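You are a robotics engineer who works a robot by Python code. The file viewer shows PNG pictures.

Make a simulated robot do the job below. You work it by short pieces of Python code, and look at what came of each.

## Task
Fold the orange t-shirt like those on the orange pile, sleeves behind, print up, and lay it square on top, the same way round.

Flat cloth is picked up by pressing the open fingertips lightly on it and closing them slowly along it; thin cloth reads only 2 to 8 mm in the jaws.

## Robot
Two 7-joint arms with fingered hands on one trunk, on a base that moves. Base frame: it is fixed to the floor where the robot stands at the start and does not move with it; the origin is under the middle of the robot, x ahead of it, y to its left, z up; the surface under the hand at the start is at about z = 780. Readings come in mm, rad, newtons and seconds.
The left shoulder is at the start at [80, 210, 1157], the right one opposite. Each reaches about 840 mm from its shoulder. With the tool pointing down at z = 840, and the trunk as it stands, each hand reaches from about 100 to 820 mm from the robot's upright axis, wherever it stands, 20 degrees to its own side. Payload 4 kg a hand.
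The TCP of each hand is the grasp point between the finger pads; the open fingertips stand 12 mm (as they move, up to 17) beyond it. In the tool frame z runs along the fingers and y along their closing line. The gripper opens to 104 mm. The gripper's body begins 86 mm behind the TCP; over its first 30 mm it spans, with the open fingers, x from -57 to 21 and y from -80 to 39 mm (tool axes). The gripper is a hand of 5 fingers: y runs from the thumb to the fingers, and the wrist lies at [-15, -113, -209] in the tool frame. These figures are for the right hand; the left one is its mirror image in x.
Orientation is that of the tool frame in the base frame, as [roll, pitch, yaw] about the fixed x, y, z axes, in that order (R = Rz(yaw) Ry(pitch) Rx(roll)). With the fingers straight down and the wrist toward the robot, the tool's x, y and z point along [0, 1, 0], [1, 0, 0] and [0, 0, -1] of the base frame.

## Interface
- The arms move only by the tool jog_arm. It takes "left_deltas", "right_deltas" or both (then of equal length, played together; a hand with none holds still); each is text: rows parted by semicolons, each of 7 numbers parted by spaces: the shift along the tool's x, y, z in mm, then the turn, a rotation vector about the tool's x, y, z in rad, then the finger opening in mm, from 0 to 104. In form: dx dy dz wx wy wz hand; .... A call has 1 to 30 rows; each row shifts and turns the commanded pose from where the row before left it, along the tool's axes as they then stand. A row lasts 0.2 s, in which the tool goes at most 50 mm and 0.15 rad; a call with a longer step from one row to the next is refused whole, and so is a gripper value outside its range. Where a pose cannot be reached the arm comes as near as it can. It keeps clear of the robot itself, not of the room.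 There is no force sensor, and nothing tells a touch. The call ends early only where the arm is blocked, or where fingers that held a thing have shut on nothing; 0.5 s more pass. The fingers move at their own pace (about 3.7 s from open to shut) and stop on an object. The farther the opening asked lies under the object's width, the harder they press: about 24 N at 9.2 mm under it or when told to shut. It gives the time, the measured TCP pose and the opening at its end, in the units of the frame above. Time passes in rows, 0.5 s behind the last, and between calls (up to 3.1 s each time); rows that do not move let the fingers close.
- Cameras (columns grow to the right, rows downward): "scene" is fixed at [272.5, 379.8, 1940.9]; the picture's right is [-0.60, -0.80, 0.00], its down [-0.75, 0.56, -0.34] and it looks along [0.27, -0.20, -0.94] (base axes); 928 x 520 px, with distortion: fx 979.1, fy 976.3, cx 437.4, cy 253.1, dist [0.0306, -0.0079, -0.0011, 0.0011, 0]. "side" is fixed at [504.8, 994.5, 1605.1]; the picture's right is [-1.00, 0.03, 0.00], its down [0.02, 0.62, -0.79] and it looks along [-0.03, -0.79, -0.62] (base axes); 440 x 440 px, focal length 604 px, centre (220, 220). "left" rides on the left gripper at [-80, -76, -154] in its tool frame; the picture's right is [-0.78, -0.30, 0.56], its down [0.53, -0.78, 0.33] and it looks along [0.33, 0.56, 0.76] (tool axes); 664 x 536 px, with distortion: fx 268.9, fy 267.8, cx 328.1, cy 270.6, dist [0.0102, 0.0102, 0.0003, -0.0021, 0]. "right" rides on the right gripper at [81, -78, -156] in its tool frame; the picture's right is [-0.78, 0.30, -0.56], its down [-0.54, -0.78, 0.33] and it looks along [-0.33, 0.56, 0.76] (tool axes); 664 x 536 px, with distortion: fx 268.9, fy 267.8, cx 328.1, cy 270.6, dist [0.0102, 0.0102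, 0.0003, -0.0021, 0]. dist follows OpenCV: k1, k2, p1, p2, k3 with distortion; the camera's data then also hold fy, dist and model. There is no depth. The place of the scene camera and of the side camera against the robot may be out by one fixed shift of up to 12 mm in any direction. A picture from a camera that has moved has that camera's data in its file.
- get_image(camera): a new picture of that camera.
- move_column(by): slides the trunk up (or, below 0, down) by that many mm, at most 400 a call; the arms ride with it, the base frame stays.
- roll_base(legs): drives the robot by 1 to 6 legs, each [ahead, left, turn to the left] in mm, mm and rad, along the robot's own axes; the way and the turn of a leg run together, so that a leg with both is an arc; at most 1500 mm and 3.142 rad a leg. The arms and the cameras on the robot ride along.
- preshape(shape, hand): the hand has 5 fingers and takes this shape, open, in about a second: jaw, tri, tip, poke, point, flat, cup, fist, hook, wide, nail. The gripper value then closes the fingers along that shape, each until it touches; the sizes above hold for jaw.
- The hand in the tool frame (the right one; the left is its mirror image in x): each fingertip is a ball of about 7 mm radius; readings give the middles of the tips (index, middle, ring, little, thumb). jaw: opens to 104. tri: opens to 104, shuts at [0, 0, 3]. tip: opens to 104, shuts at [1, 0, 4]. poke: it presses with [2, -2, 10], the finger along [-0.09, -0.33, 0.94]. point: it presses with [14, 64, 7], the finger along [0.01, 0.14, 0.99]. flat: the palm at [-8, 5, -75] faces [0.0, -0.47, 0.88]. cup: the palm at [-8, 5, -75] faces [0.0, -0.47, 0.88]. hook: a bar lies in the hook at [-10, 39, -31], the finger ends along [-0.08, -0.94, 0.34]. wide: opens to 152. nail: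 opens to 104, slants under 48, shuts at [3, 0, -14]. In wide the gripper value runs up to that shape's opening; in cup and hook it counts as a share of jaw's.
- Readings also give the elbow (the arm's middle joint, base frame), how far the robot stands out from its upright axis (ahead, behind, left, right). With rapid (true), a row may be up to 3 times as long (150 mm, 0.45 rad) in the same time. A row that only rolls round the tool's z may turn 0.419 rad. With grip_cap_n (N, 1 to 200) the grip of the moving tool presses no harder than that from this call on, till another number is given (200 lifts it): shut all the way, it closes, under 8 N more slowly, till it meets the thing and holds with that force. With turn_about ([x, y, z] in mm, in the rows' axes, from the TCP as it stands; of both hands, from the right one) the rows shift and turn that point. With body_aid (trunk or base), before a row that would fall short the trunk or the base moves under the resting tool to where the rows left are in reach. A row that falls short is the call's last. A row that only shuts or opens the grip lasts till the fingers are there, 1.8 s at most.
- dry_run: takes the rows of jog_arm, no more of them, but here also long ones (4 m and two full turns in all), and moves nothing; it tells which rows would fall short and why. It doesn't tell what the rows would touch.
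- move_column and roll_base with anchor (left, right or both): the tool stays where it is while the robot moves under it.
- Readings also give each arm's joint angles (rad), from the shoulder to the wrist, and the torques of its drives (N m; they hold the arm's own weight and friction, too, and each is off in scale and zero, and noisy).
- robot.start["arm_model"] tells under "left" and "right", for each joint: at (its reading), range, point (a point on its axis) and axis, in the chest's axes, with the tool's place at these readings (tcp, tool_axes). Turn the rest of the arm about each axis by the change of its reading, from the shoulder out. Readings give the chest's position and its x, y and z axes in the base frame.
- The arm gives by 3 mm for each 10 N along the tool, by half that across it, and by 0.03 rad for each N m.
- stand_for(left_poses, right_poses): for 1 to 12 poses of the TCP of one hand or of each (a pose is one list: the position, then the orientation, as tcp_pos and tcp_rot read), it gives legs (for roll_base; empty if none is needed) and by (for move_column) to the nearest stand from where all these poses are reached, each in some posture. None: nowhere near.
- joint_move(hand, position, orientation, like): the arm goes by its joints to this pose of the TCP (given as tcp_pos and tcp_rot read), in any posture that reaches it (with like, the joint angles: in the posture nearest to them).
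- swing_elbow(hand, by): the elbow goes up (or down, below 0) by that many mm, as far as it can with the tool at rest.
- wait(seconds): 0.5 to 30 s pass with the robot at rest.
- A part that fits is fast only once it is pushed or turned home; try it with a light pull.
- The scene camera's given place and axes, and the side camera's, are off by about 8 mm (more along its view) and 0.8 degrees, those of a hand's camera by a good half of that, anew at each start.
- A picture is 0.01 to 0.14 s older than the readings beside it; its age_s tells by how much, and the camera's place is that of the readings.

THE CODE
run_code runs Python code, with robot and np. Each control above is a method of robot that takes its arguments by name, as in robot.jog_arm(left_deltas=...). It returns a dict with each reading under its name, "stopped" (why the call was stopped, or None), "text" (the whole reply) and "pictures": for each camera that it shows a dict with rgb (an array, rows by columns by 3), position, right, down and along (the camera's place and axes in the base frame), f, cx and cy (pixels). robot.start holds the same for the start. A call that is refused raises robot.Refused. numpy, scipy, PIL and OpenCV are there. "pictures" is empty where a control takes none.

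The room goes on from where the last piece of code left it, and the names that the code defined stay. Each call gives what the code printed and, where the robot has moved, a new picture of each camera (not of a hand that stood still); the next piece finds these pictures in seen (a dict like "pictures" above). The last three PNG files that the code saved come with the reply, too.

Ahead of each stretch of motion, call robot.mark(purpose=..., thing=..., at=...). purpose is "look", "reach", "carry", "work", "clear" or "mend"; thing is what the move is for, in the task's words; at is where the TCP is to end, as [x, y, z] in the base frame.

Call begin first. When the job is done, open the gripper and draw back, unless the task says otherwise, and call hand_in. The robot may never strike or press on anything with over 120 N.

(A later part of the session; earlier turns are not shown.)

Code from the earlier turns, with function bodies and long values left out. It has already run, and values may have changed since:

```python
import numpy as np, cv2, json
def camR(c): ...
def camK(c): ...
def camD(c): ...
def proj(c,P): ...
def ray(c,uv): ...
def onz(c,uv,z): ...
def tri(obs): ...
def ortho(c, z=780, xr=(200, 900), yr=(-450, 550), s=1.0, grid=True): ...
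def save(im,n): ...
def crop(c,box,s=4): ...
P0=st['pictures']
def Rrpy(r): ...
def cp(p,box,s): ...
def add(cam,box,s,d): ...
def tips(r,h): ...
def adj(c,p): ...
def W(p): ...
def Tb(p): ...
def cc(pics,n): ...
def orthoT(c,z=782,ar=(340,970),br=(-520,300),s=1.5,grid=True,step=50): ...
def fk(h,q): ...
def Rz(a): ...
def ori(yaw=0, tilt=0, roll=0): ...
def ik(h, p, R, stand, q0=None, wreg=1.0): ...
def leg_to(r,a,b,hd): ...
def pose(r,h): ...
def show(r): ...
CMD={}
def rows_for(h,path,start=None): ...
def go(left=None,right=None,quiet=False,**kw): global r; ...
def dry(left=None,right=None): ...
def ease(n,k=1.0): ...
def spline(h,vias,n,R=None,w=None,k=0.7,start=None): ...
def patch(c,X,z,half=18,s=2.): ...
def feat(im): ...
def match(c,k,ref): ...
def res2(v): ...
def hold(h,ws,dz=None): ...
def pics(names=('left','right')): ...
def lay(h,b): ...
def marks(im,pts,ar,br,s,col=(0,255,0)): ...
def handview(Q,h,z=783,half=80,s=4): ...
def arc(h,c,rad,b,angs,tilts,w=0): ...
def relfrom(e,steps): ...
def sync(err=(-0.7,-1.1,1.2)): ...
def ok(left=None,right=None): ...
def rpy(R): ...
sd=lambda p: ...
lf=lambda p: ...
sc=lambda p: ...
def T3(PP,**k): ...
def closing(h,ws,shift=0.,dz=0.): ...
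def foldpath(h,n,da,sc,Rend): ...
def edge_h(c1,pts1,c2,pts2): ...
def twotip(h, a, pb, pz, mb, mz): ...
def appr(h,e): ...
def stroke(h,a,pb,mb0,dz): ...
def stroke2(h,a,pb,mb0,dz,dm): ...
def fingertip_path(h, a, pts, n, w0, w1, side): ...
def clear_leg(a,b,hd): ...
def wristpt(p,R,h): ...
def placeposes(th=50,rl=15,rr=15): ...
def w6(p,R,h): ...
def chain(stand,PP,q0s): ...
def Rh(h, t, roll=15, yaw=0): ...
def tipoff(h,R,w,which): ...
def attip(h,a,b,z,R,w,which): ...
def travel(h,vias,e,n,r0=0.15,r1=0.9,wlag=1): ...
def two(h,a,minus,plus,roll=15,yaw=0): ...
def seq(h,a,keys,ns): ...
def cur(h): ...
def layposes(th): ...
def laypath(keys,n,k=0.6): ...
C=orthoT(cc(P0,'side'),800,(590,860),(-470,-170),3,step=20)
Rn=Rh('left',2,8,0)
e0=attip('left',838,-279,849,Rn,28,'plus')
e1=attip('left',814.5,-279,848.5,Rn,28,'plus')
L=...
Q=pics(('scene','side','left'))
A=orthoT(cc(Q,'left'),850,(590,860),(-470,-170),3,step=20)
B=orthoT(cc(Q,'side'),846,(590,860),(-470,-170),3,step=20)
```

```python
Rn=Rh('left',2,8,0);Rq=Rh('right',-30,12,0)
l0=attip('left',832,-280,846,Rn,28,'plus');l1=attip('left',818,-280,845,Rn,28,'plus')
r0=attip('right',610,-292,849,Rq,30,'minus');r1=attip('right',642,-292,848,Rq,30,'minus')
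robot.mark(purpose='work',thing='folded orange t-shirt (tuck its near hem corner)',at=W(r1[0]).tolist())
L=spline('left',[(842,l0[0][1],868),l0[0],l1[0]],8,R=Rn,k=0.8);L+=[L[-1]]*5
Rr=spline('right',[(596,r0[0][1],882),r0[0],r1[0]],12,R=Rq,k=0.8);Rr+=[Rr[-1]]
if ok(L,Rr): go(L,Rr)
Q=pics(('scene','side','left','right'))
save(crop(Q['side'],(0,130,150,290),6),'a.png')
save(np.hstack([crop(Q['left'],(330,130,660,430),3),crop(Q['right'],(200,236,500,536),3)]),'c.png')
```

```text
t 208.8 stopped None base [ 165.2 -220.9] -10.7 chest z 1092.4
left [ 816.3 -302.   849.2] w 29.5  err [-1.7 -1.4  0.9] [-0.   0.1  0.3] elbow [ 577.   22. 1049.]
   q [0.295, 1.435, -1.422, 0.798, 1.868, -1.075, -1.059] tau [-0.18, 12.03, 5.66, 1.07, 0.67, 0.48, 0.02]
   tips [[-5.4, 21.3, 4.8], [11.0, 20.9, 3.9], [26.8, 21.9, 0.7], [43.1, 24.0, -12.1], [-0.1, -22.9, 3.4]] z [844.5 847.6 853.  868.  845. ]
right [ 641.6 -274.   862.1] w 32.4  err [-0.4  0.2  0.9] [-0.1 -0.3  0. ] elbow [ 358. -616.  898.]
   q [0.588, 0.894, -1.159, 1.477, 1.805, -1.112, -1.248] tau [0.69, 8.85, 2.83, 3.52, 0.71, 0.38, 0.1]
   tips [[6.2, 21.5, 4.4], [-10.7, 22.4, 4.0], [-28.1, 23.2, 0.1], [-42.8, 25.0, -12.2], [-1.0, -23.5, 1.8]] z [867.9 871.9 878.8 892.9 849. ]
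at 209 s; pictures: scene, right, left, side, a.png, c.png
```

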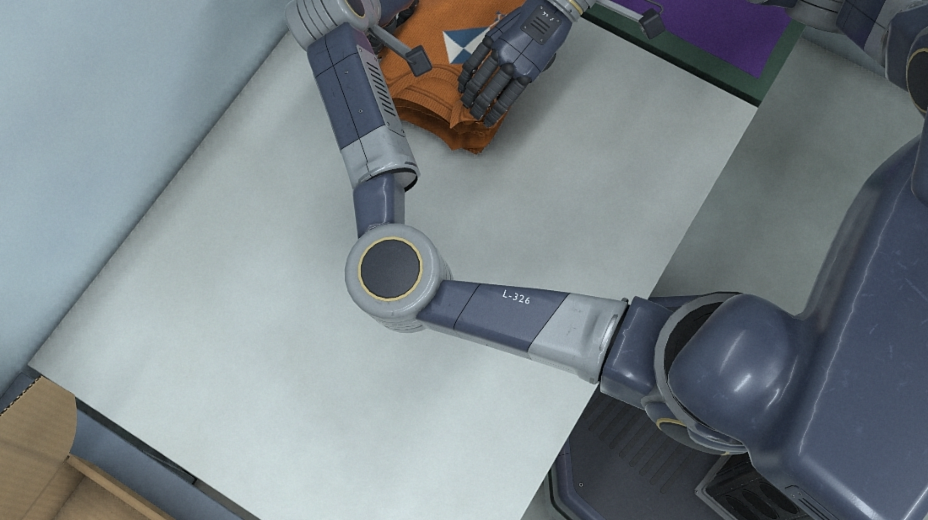

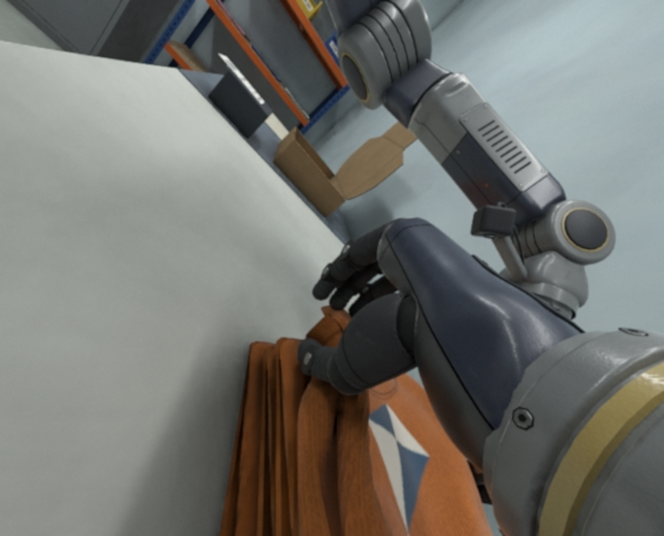

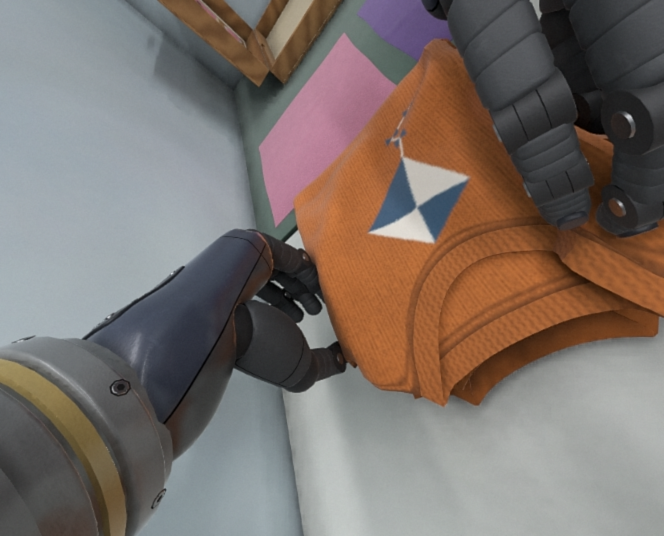

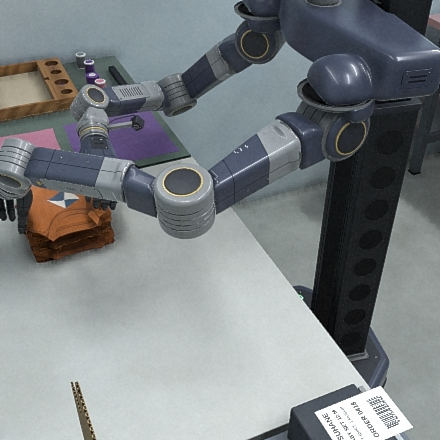

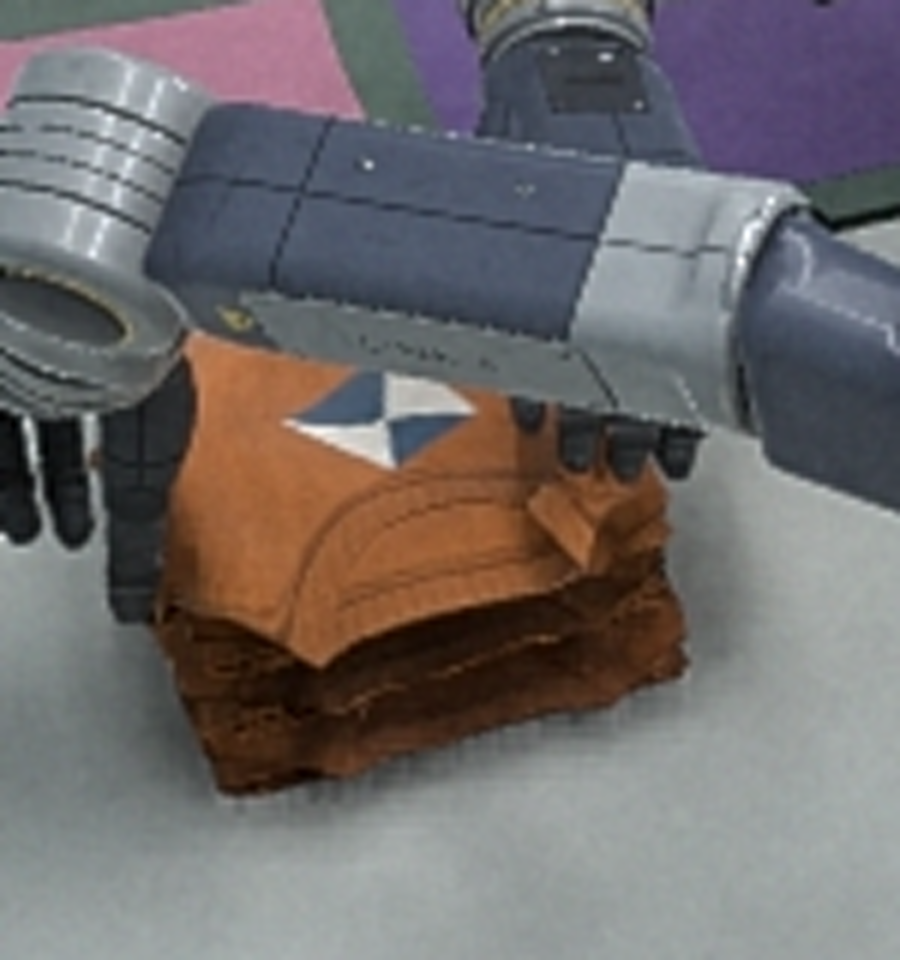

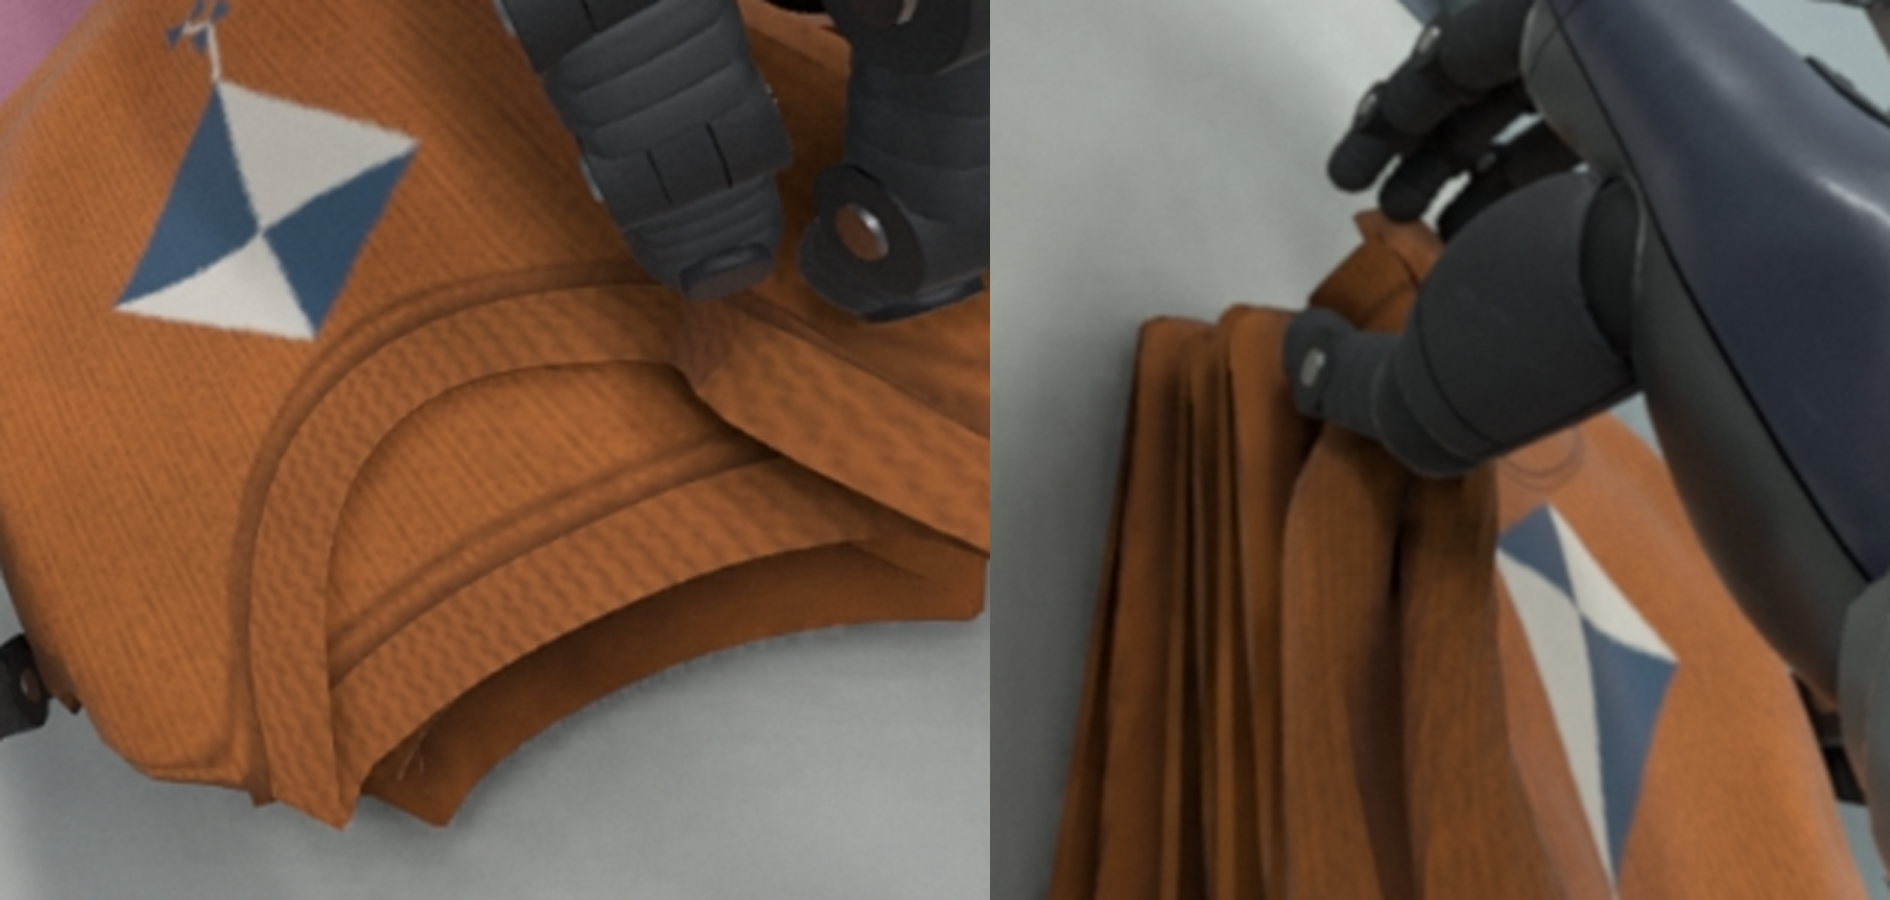

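```python
robot.mark(purpose='clear',thing='folded orange t-shirt',at=W((600,-20,990)).tolist())
pL,pR=CMD['left'][0],CMD['right'][0]
eL=(np.array([600,-20,990.]),Rh('left',0,10,15),104.);eR=(np.array([480,-400,985.]),Rh('right',-10,12,-15),104.)
sL=relfrom(CMD['left'],[(0,0,0,28),(0,0,0,28),(4,0,0,28),(13,0,1,28),(23,0,8,28)])
sR=relfrom(CMD['right'],[(-4,0,0,30),(-13,0,0,30),(-25,0,1,30),(-38,-1,6,30),(-50,-3,16,30)])
save_cmd=dict(CMD);CMD['left']=sL[-1];CMD['right']=sR[-1]
L=sL+travel('left',[(845,-285,900),(815,-225,955),(720,-120,985)],eL,17,r0=0.2,r1=1.0,wlag=1)
Rr=sR+travel('right',[(570,-292,910),(525,-345,960)],eR,17,r0=0.1,r1=1.0,wlag=1)
CMD.update(save_cmd)
if ok(L,Rr): go(L,Rr)
Q=pics(('scene','side','left','right'))
save(np.hstack([crop(Q['side'],(0,150,140,280),6),crop(P0['side'],(0,150,140,280),6)]),'a.png')
A=orthoT(cc(Q,'scene'),850,(590,860),(-470,-170),3,step=20);B=orthoT(cc(Q,'side'),848,(590,860),(-470,-170),3,step=20)
save(np.hstack([A,B]),'b.png')
save(crop(Q['scene'],(340,0,570,180),4),'c.png')
```

```text
t 213.8 stopped None base [ 165.2 -220.9] -10.7 chest z 1092.2
left [597.9 -21.3 990.7] w 103.7  err [-2.1 -1.3  0.7] [-0.1 -0.   0.3] elbow [ 331.  267. 1098.]
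   q [1.539, 1.616, -1.162, 1.948, 2.049, -1.319, -0.709] tau [0.47, 7.04, 5.99, -0.94, 0.37, 0.79, 0.07]
   tips [[-6.2, 58.6, 2.9], [11.4, 58.9, 3.8], [28.2, 59.9, 0.0], [42.8, 55.3, -17.8], [-0.1, -60.2, 2.4]] z [ 986.9  989.   995.7 1015.8  988.2]
right [ 479.8 -399.3  984.9] w 103.9  err [-0.2  0.7 -0.1] [ 0.2 -0.3 -0.2] elbow [ 261. -718.  983.]
   q [1.136, 1.237, -0.972, 2.203, 1.845, -1.415, -0.503] tau [0.31, 7.67, 2.06, -1.44, 0.33, 0.78, 0.22]
   tips [[6.4, 59.0, 2.7], [-11.2, 59.2, 4.1], [-27.5, 59.8, -0.3], [-43.1, 56.3, -18.9], [-0.3, -60.3, 2.2]] z [ 991.5  993.9 1001.6 1022.1  972.1]
at 214 s; pictures: scene, right, left, side, a.png, b.png, c.png
```

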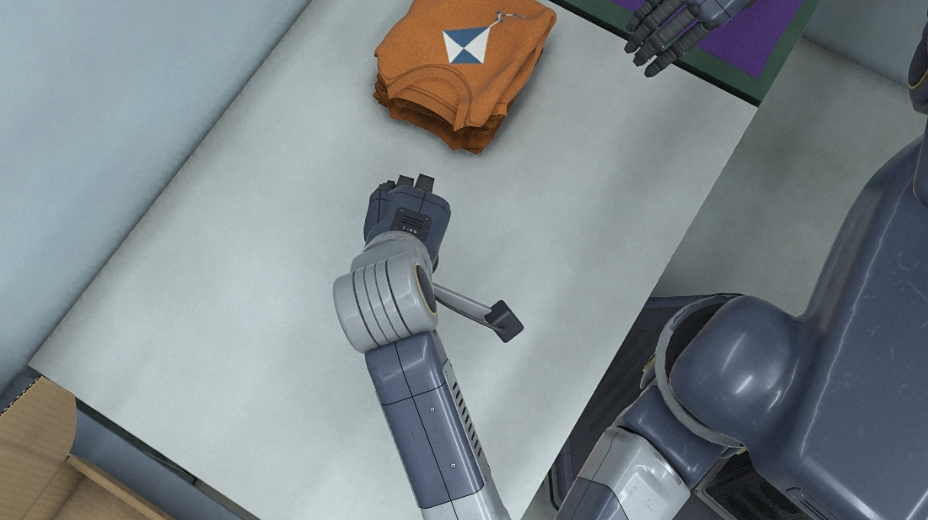

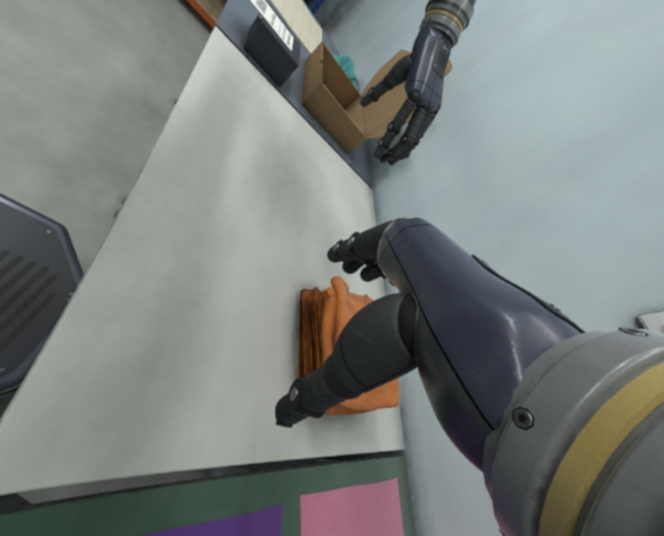

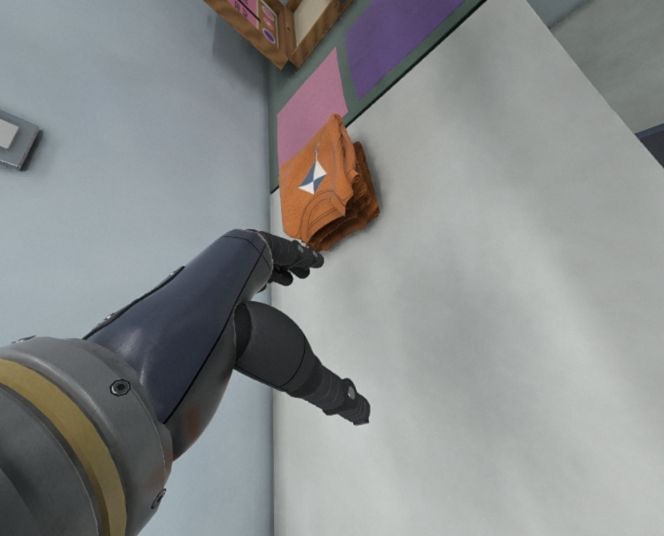

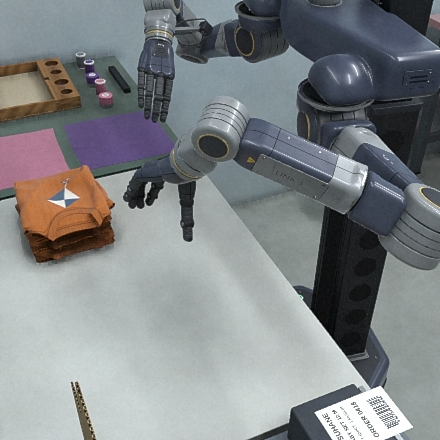

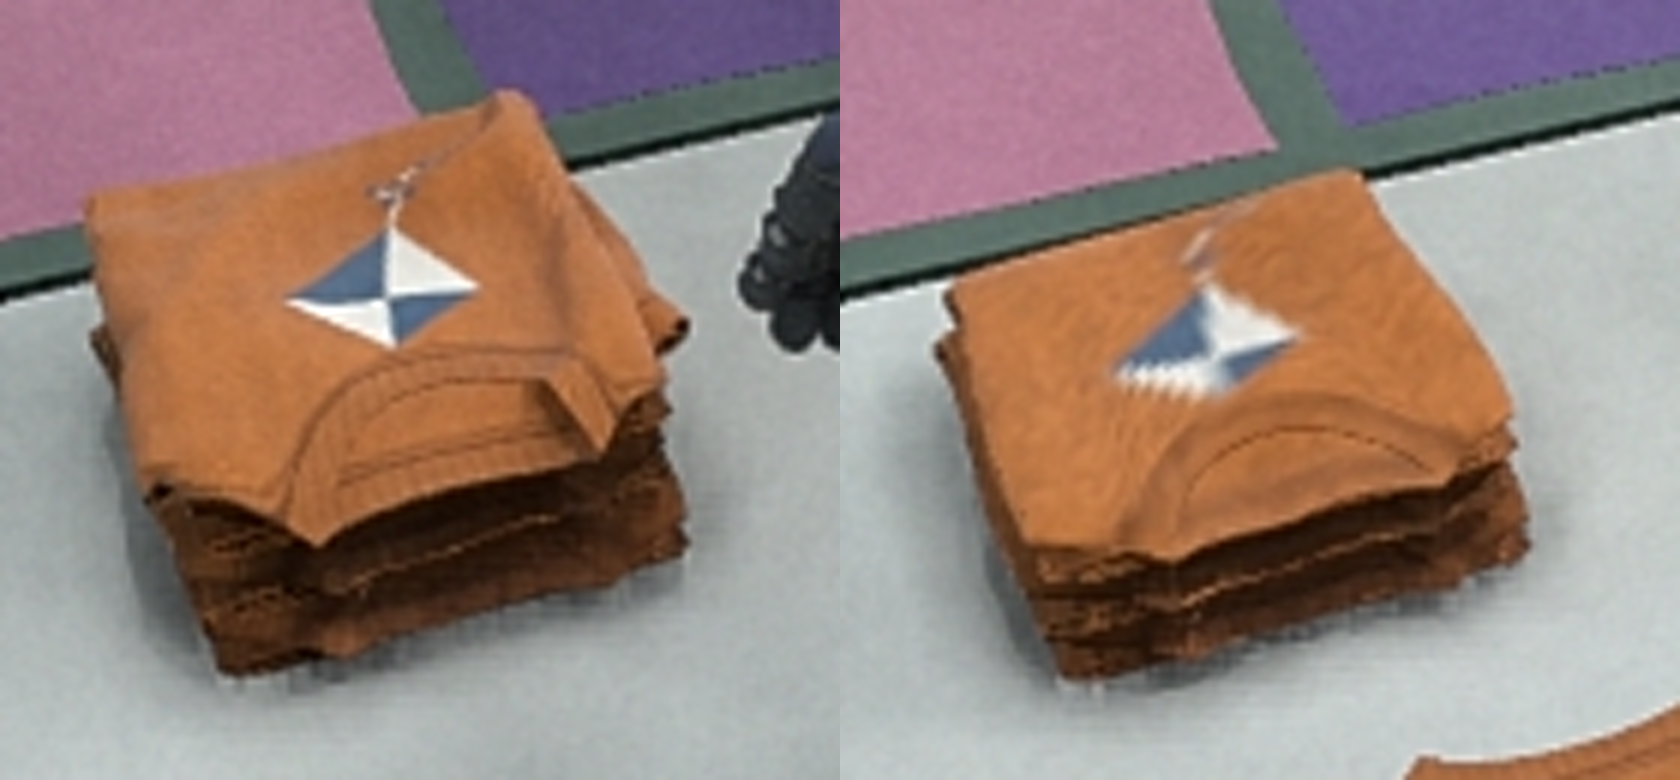

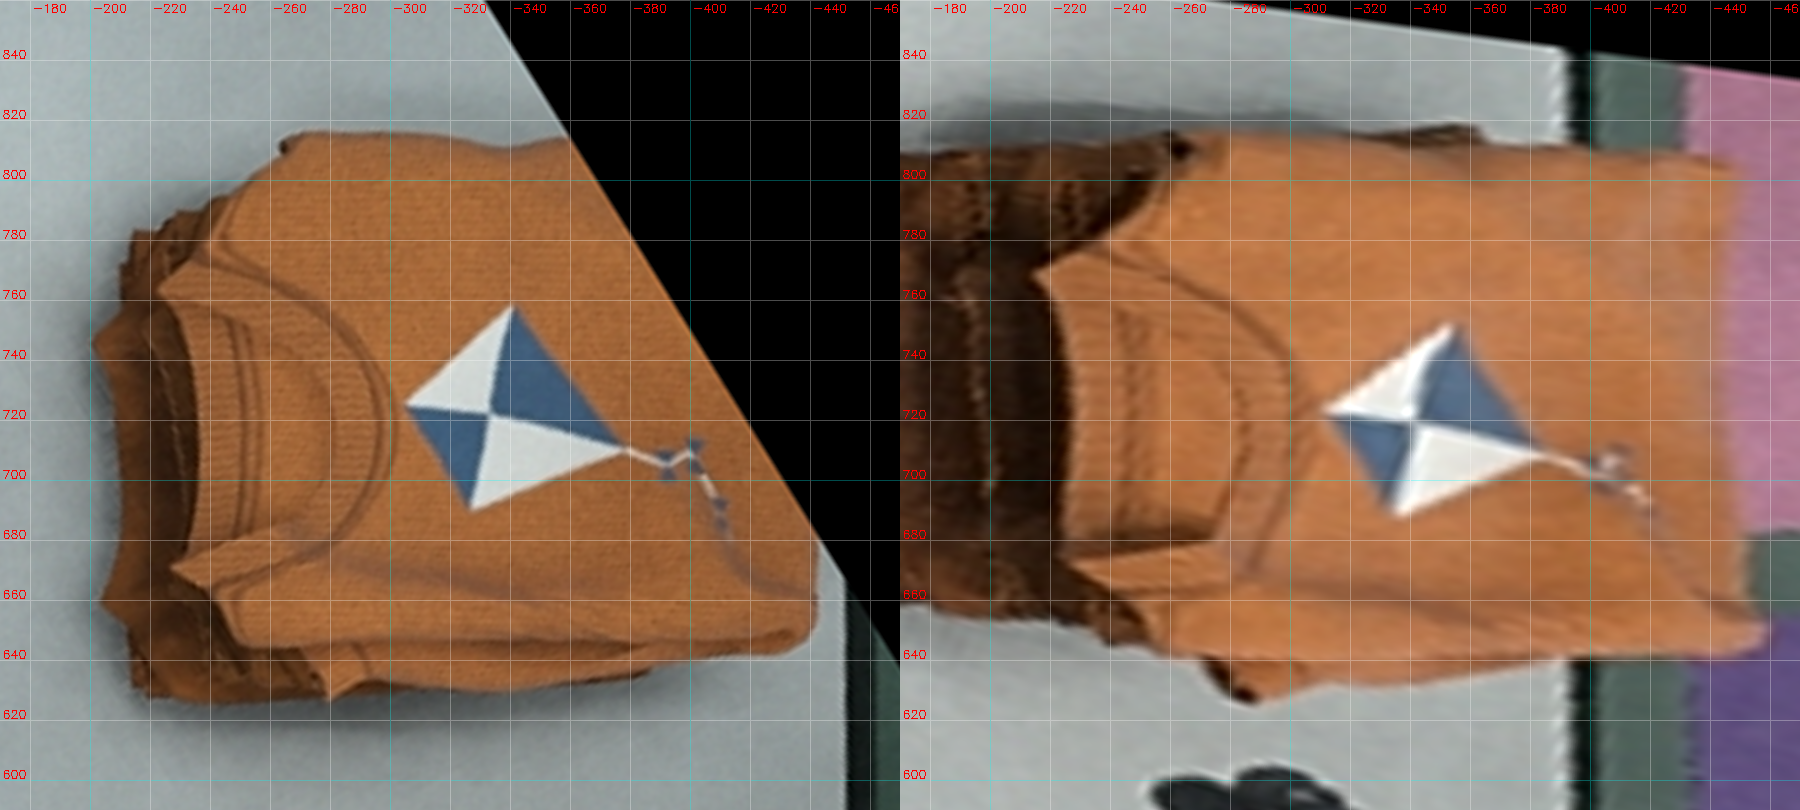

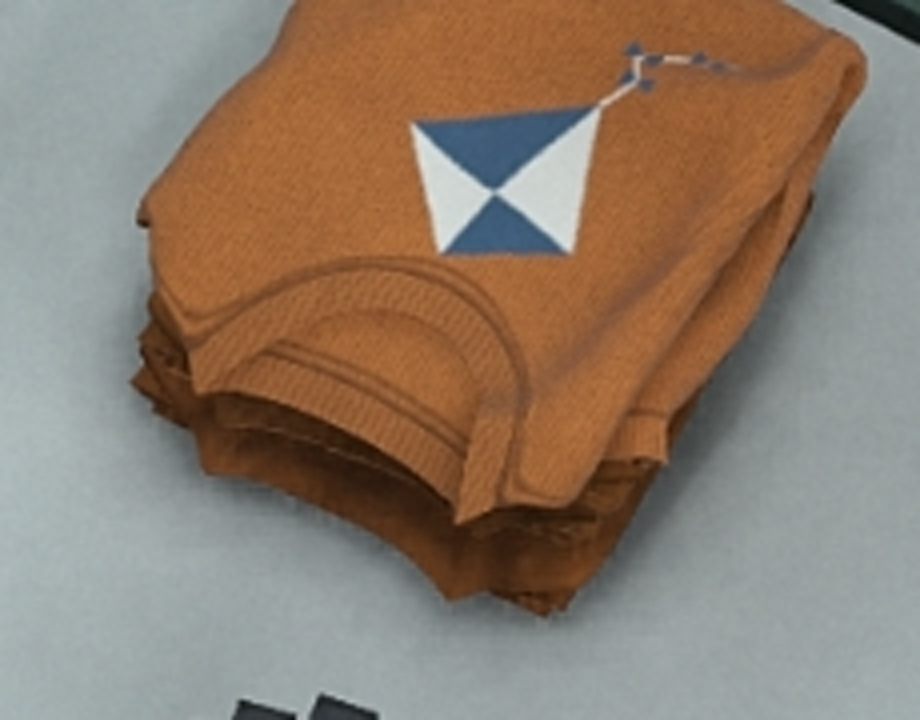

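```python
T3(Q,fartip=[('side',(318/6,150+547/6)),('scene',(340+198/4,394/4))],
 neartip=[('side',(603/6,150+455/6)),('scene',(340+457/4,523/4))],
 farsh=[('side',(146/6,150+495/6)),('scene',(340+140/4,220/4))],
 nearsh=[('side',(655/6,150+380/6)),('scene',(340+575/4,503/4))],
 nearhem=[('side',(688/6,150+325/6)),('scene',(340+666/4,462/4))],
 nearfold=[('side',(517/6,150+95/6)),('scene',(340+852/4,40/4))],
 kitefar=[('side',(284/6,150+302/6)),('scene',(340+411/4,122/4))],
 kitenear=[('side',(479/6,150+287/6)),('scene',(340+573/4,254/4))],
 pilebottomtip=[('side',(345/6,150+657/6)),('scene',(340+208/4,474/4))])
T3(P0,pilebottomtip0=[('side',((1187-840)/6,150+660/6)),('scene',(340+(1122-920)/4,477/4))])
save(np.hstack([cv2.resize(P0['side']['rgb'],None,fx=2,fy=2),cv2.resize(Q['side']['rgb'],None,fx=2,fy=2)]),'a.png')
```

```text
fartip [ 767. -229.  835.] [0.0, 0.0]
neartip [ 671. -230.  843.] [0.6, 0.6]
farsh [ 814. -268.  843.] [0.0, 0.0]
nearsh [ 644. -254.  849.] [1.4, 1.4]
nearhem [ 626. -279.  850.] [0.2, 0.2]
nearfold [ 649. -434.  860.] [1.9, 1.9]
kitefar [ 754. -335.  860.] [0.6, 0.6]
kitenear [ 688. -325.  853.] [0.3, 0.3]
pilebottomtip [ 765. -227.  788.] [1.0, 1.0]
pilebottomtip0 [ 766. -224.  789.] [0.5, 0.5]
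at 214 s; pictures: a.png
```

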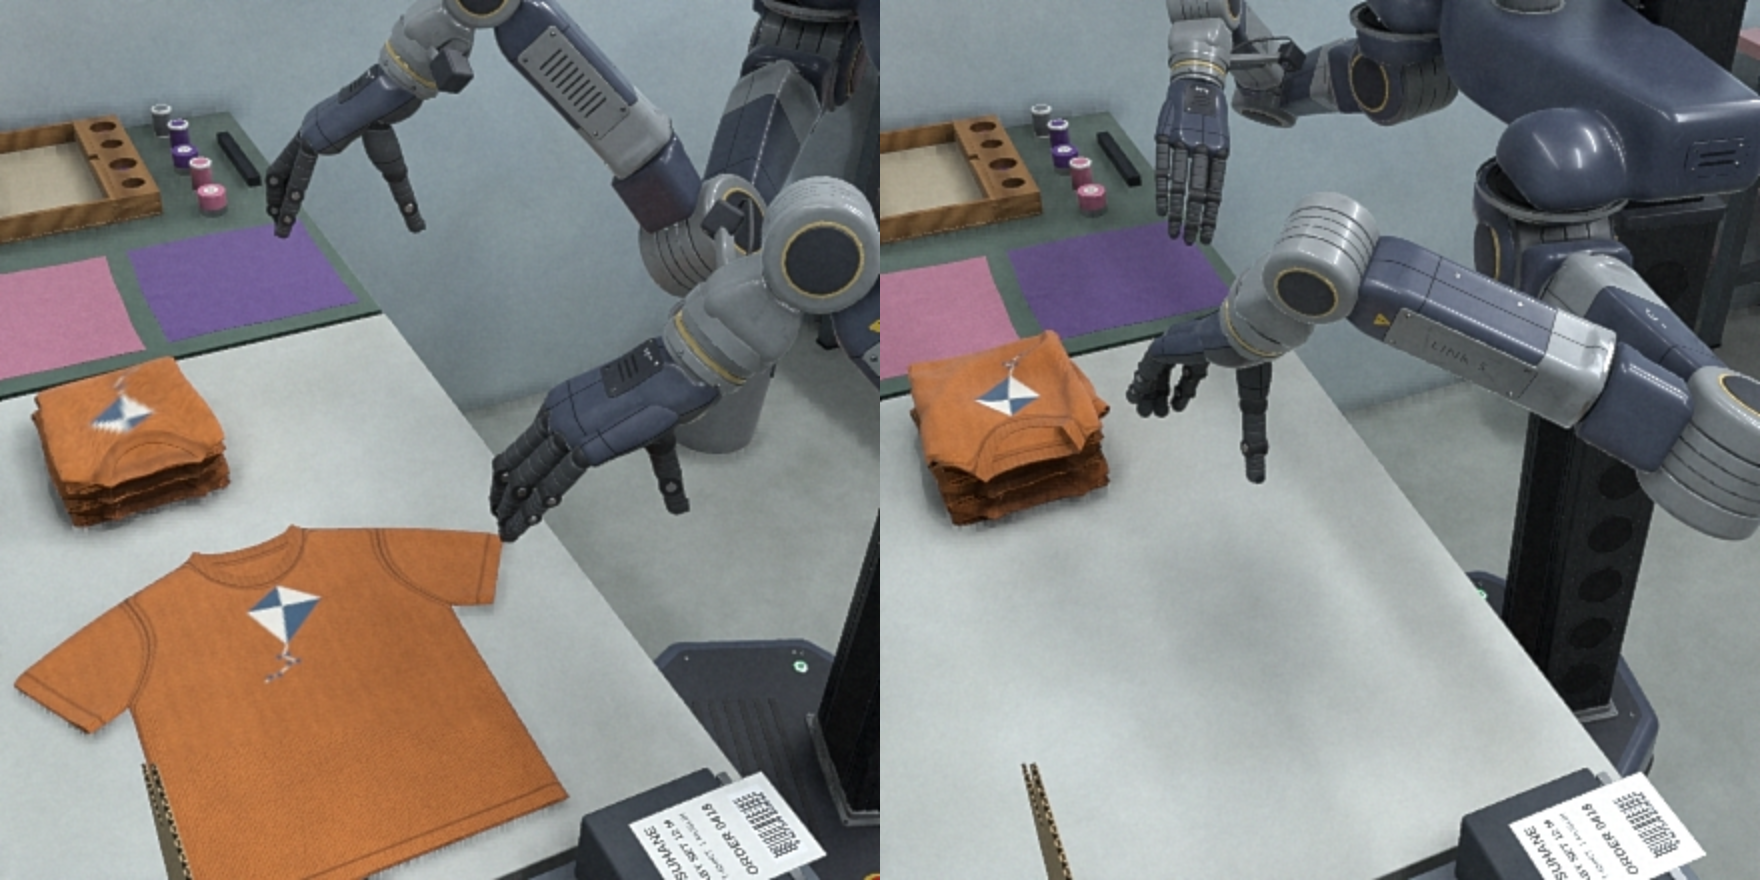

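Request:
hand_in()

```text
Handed in.
```

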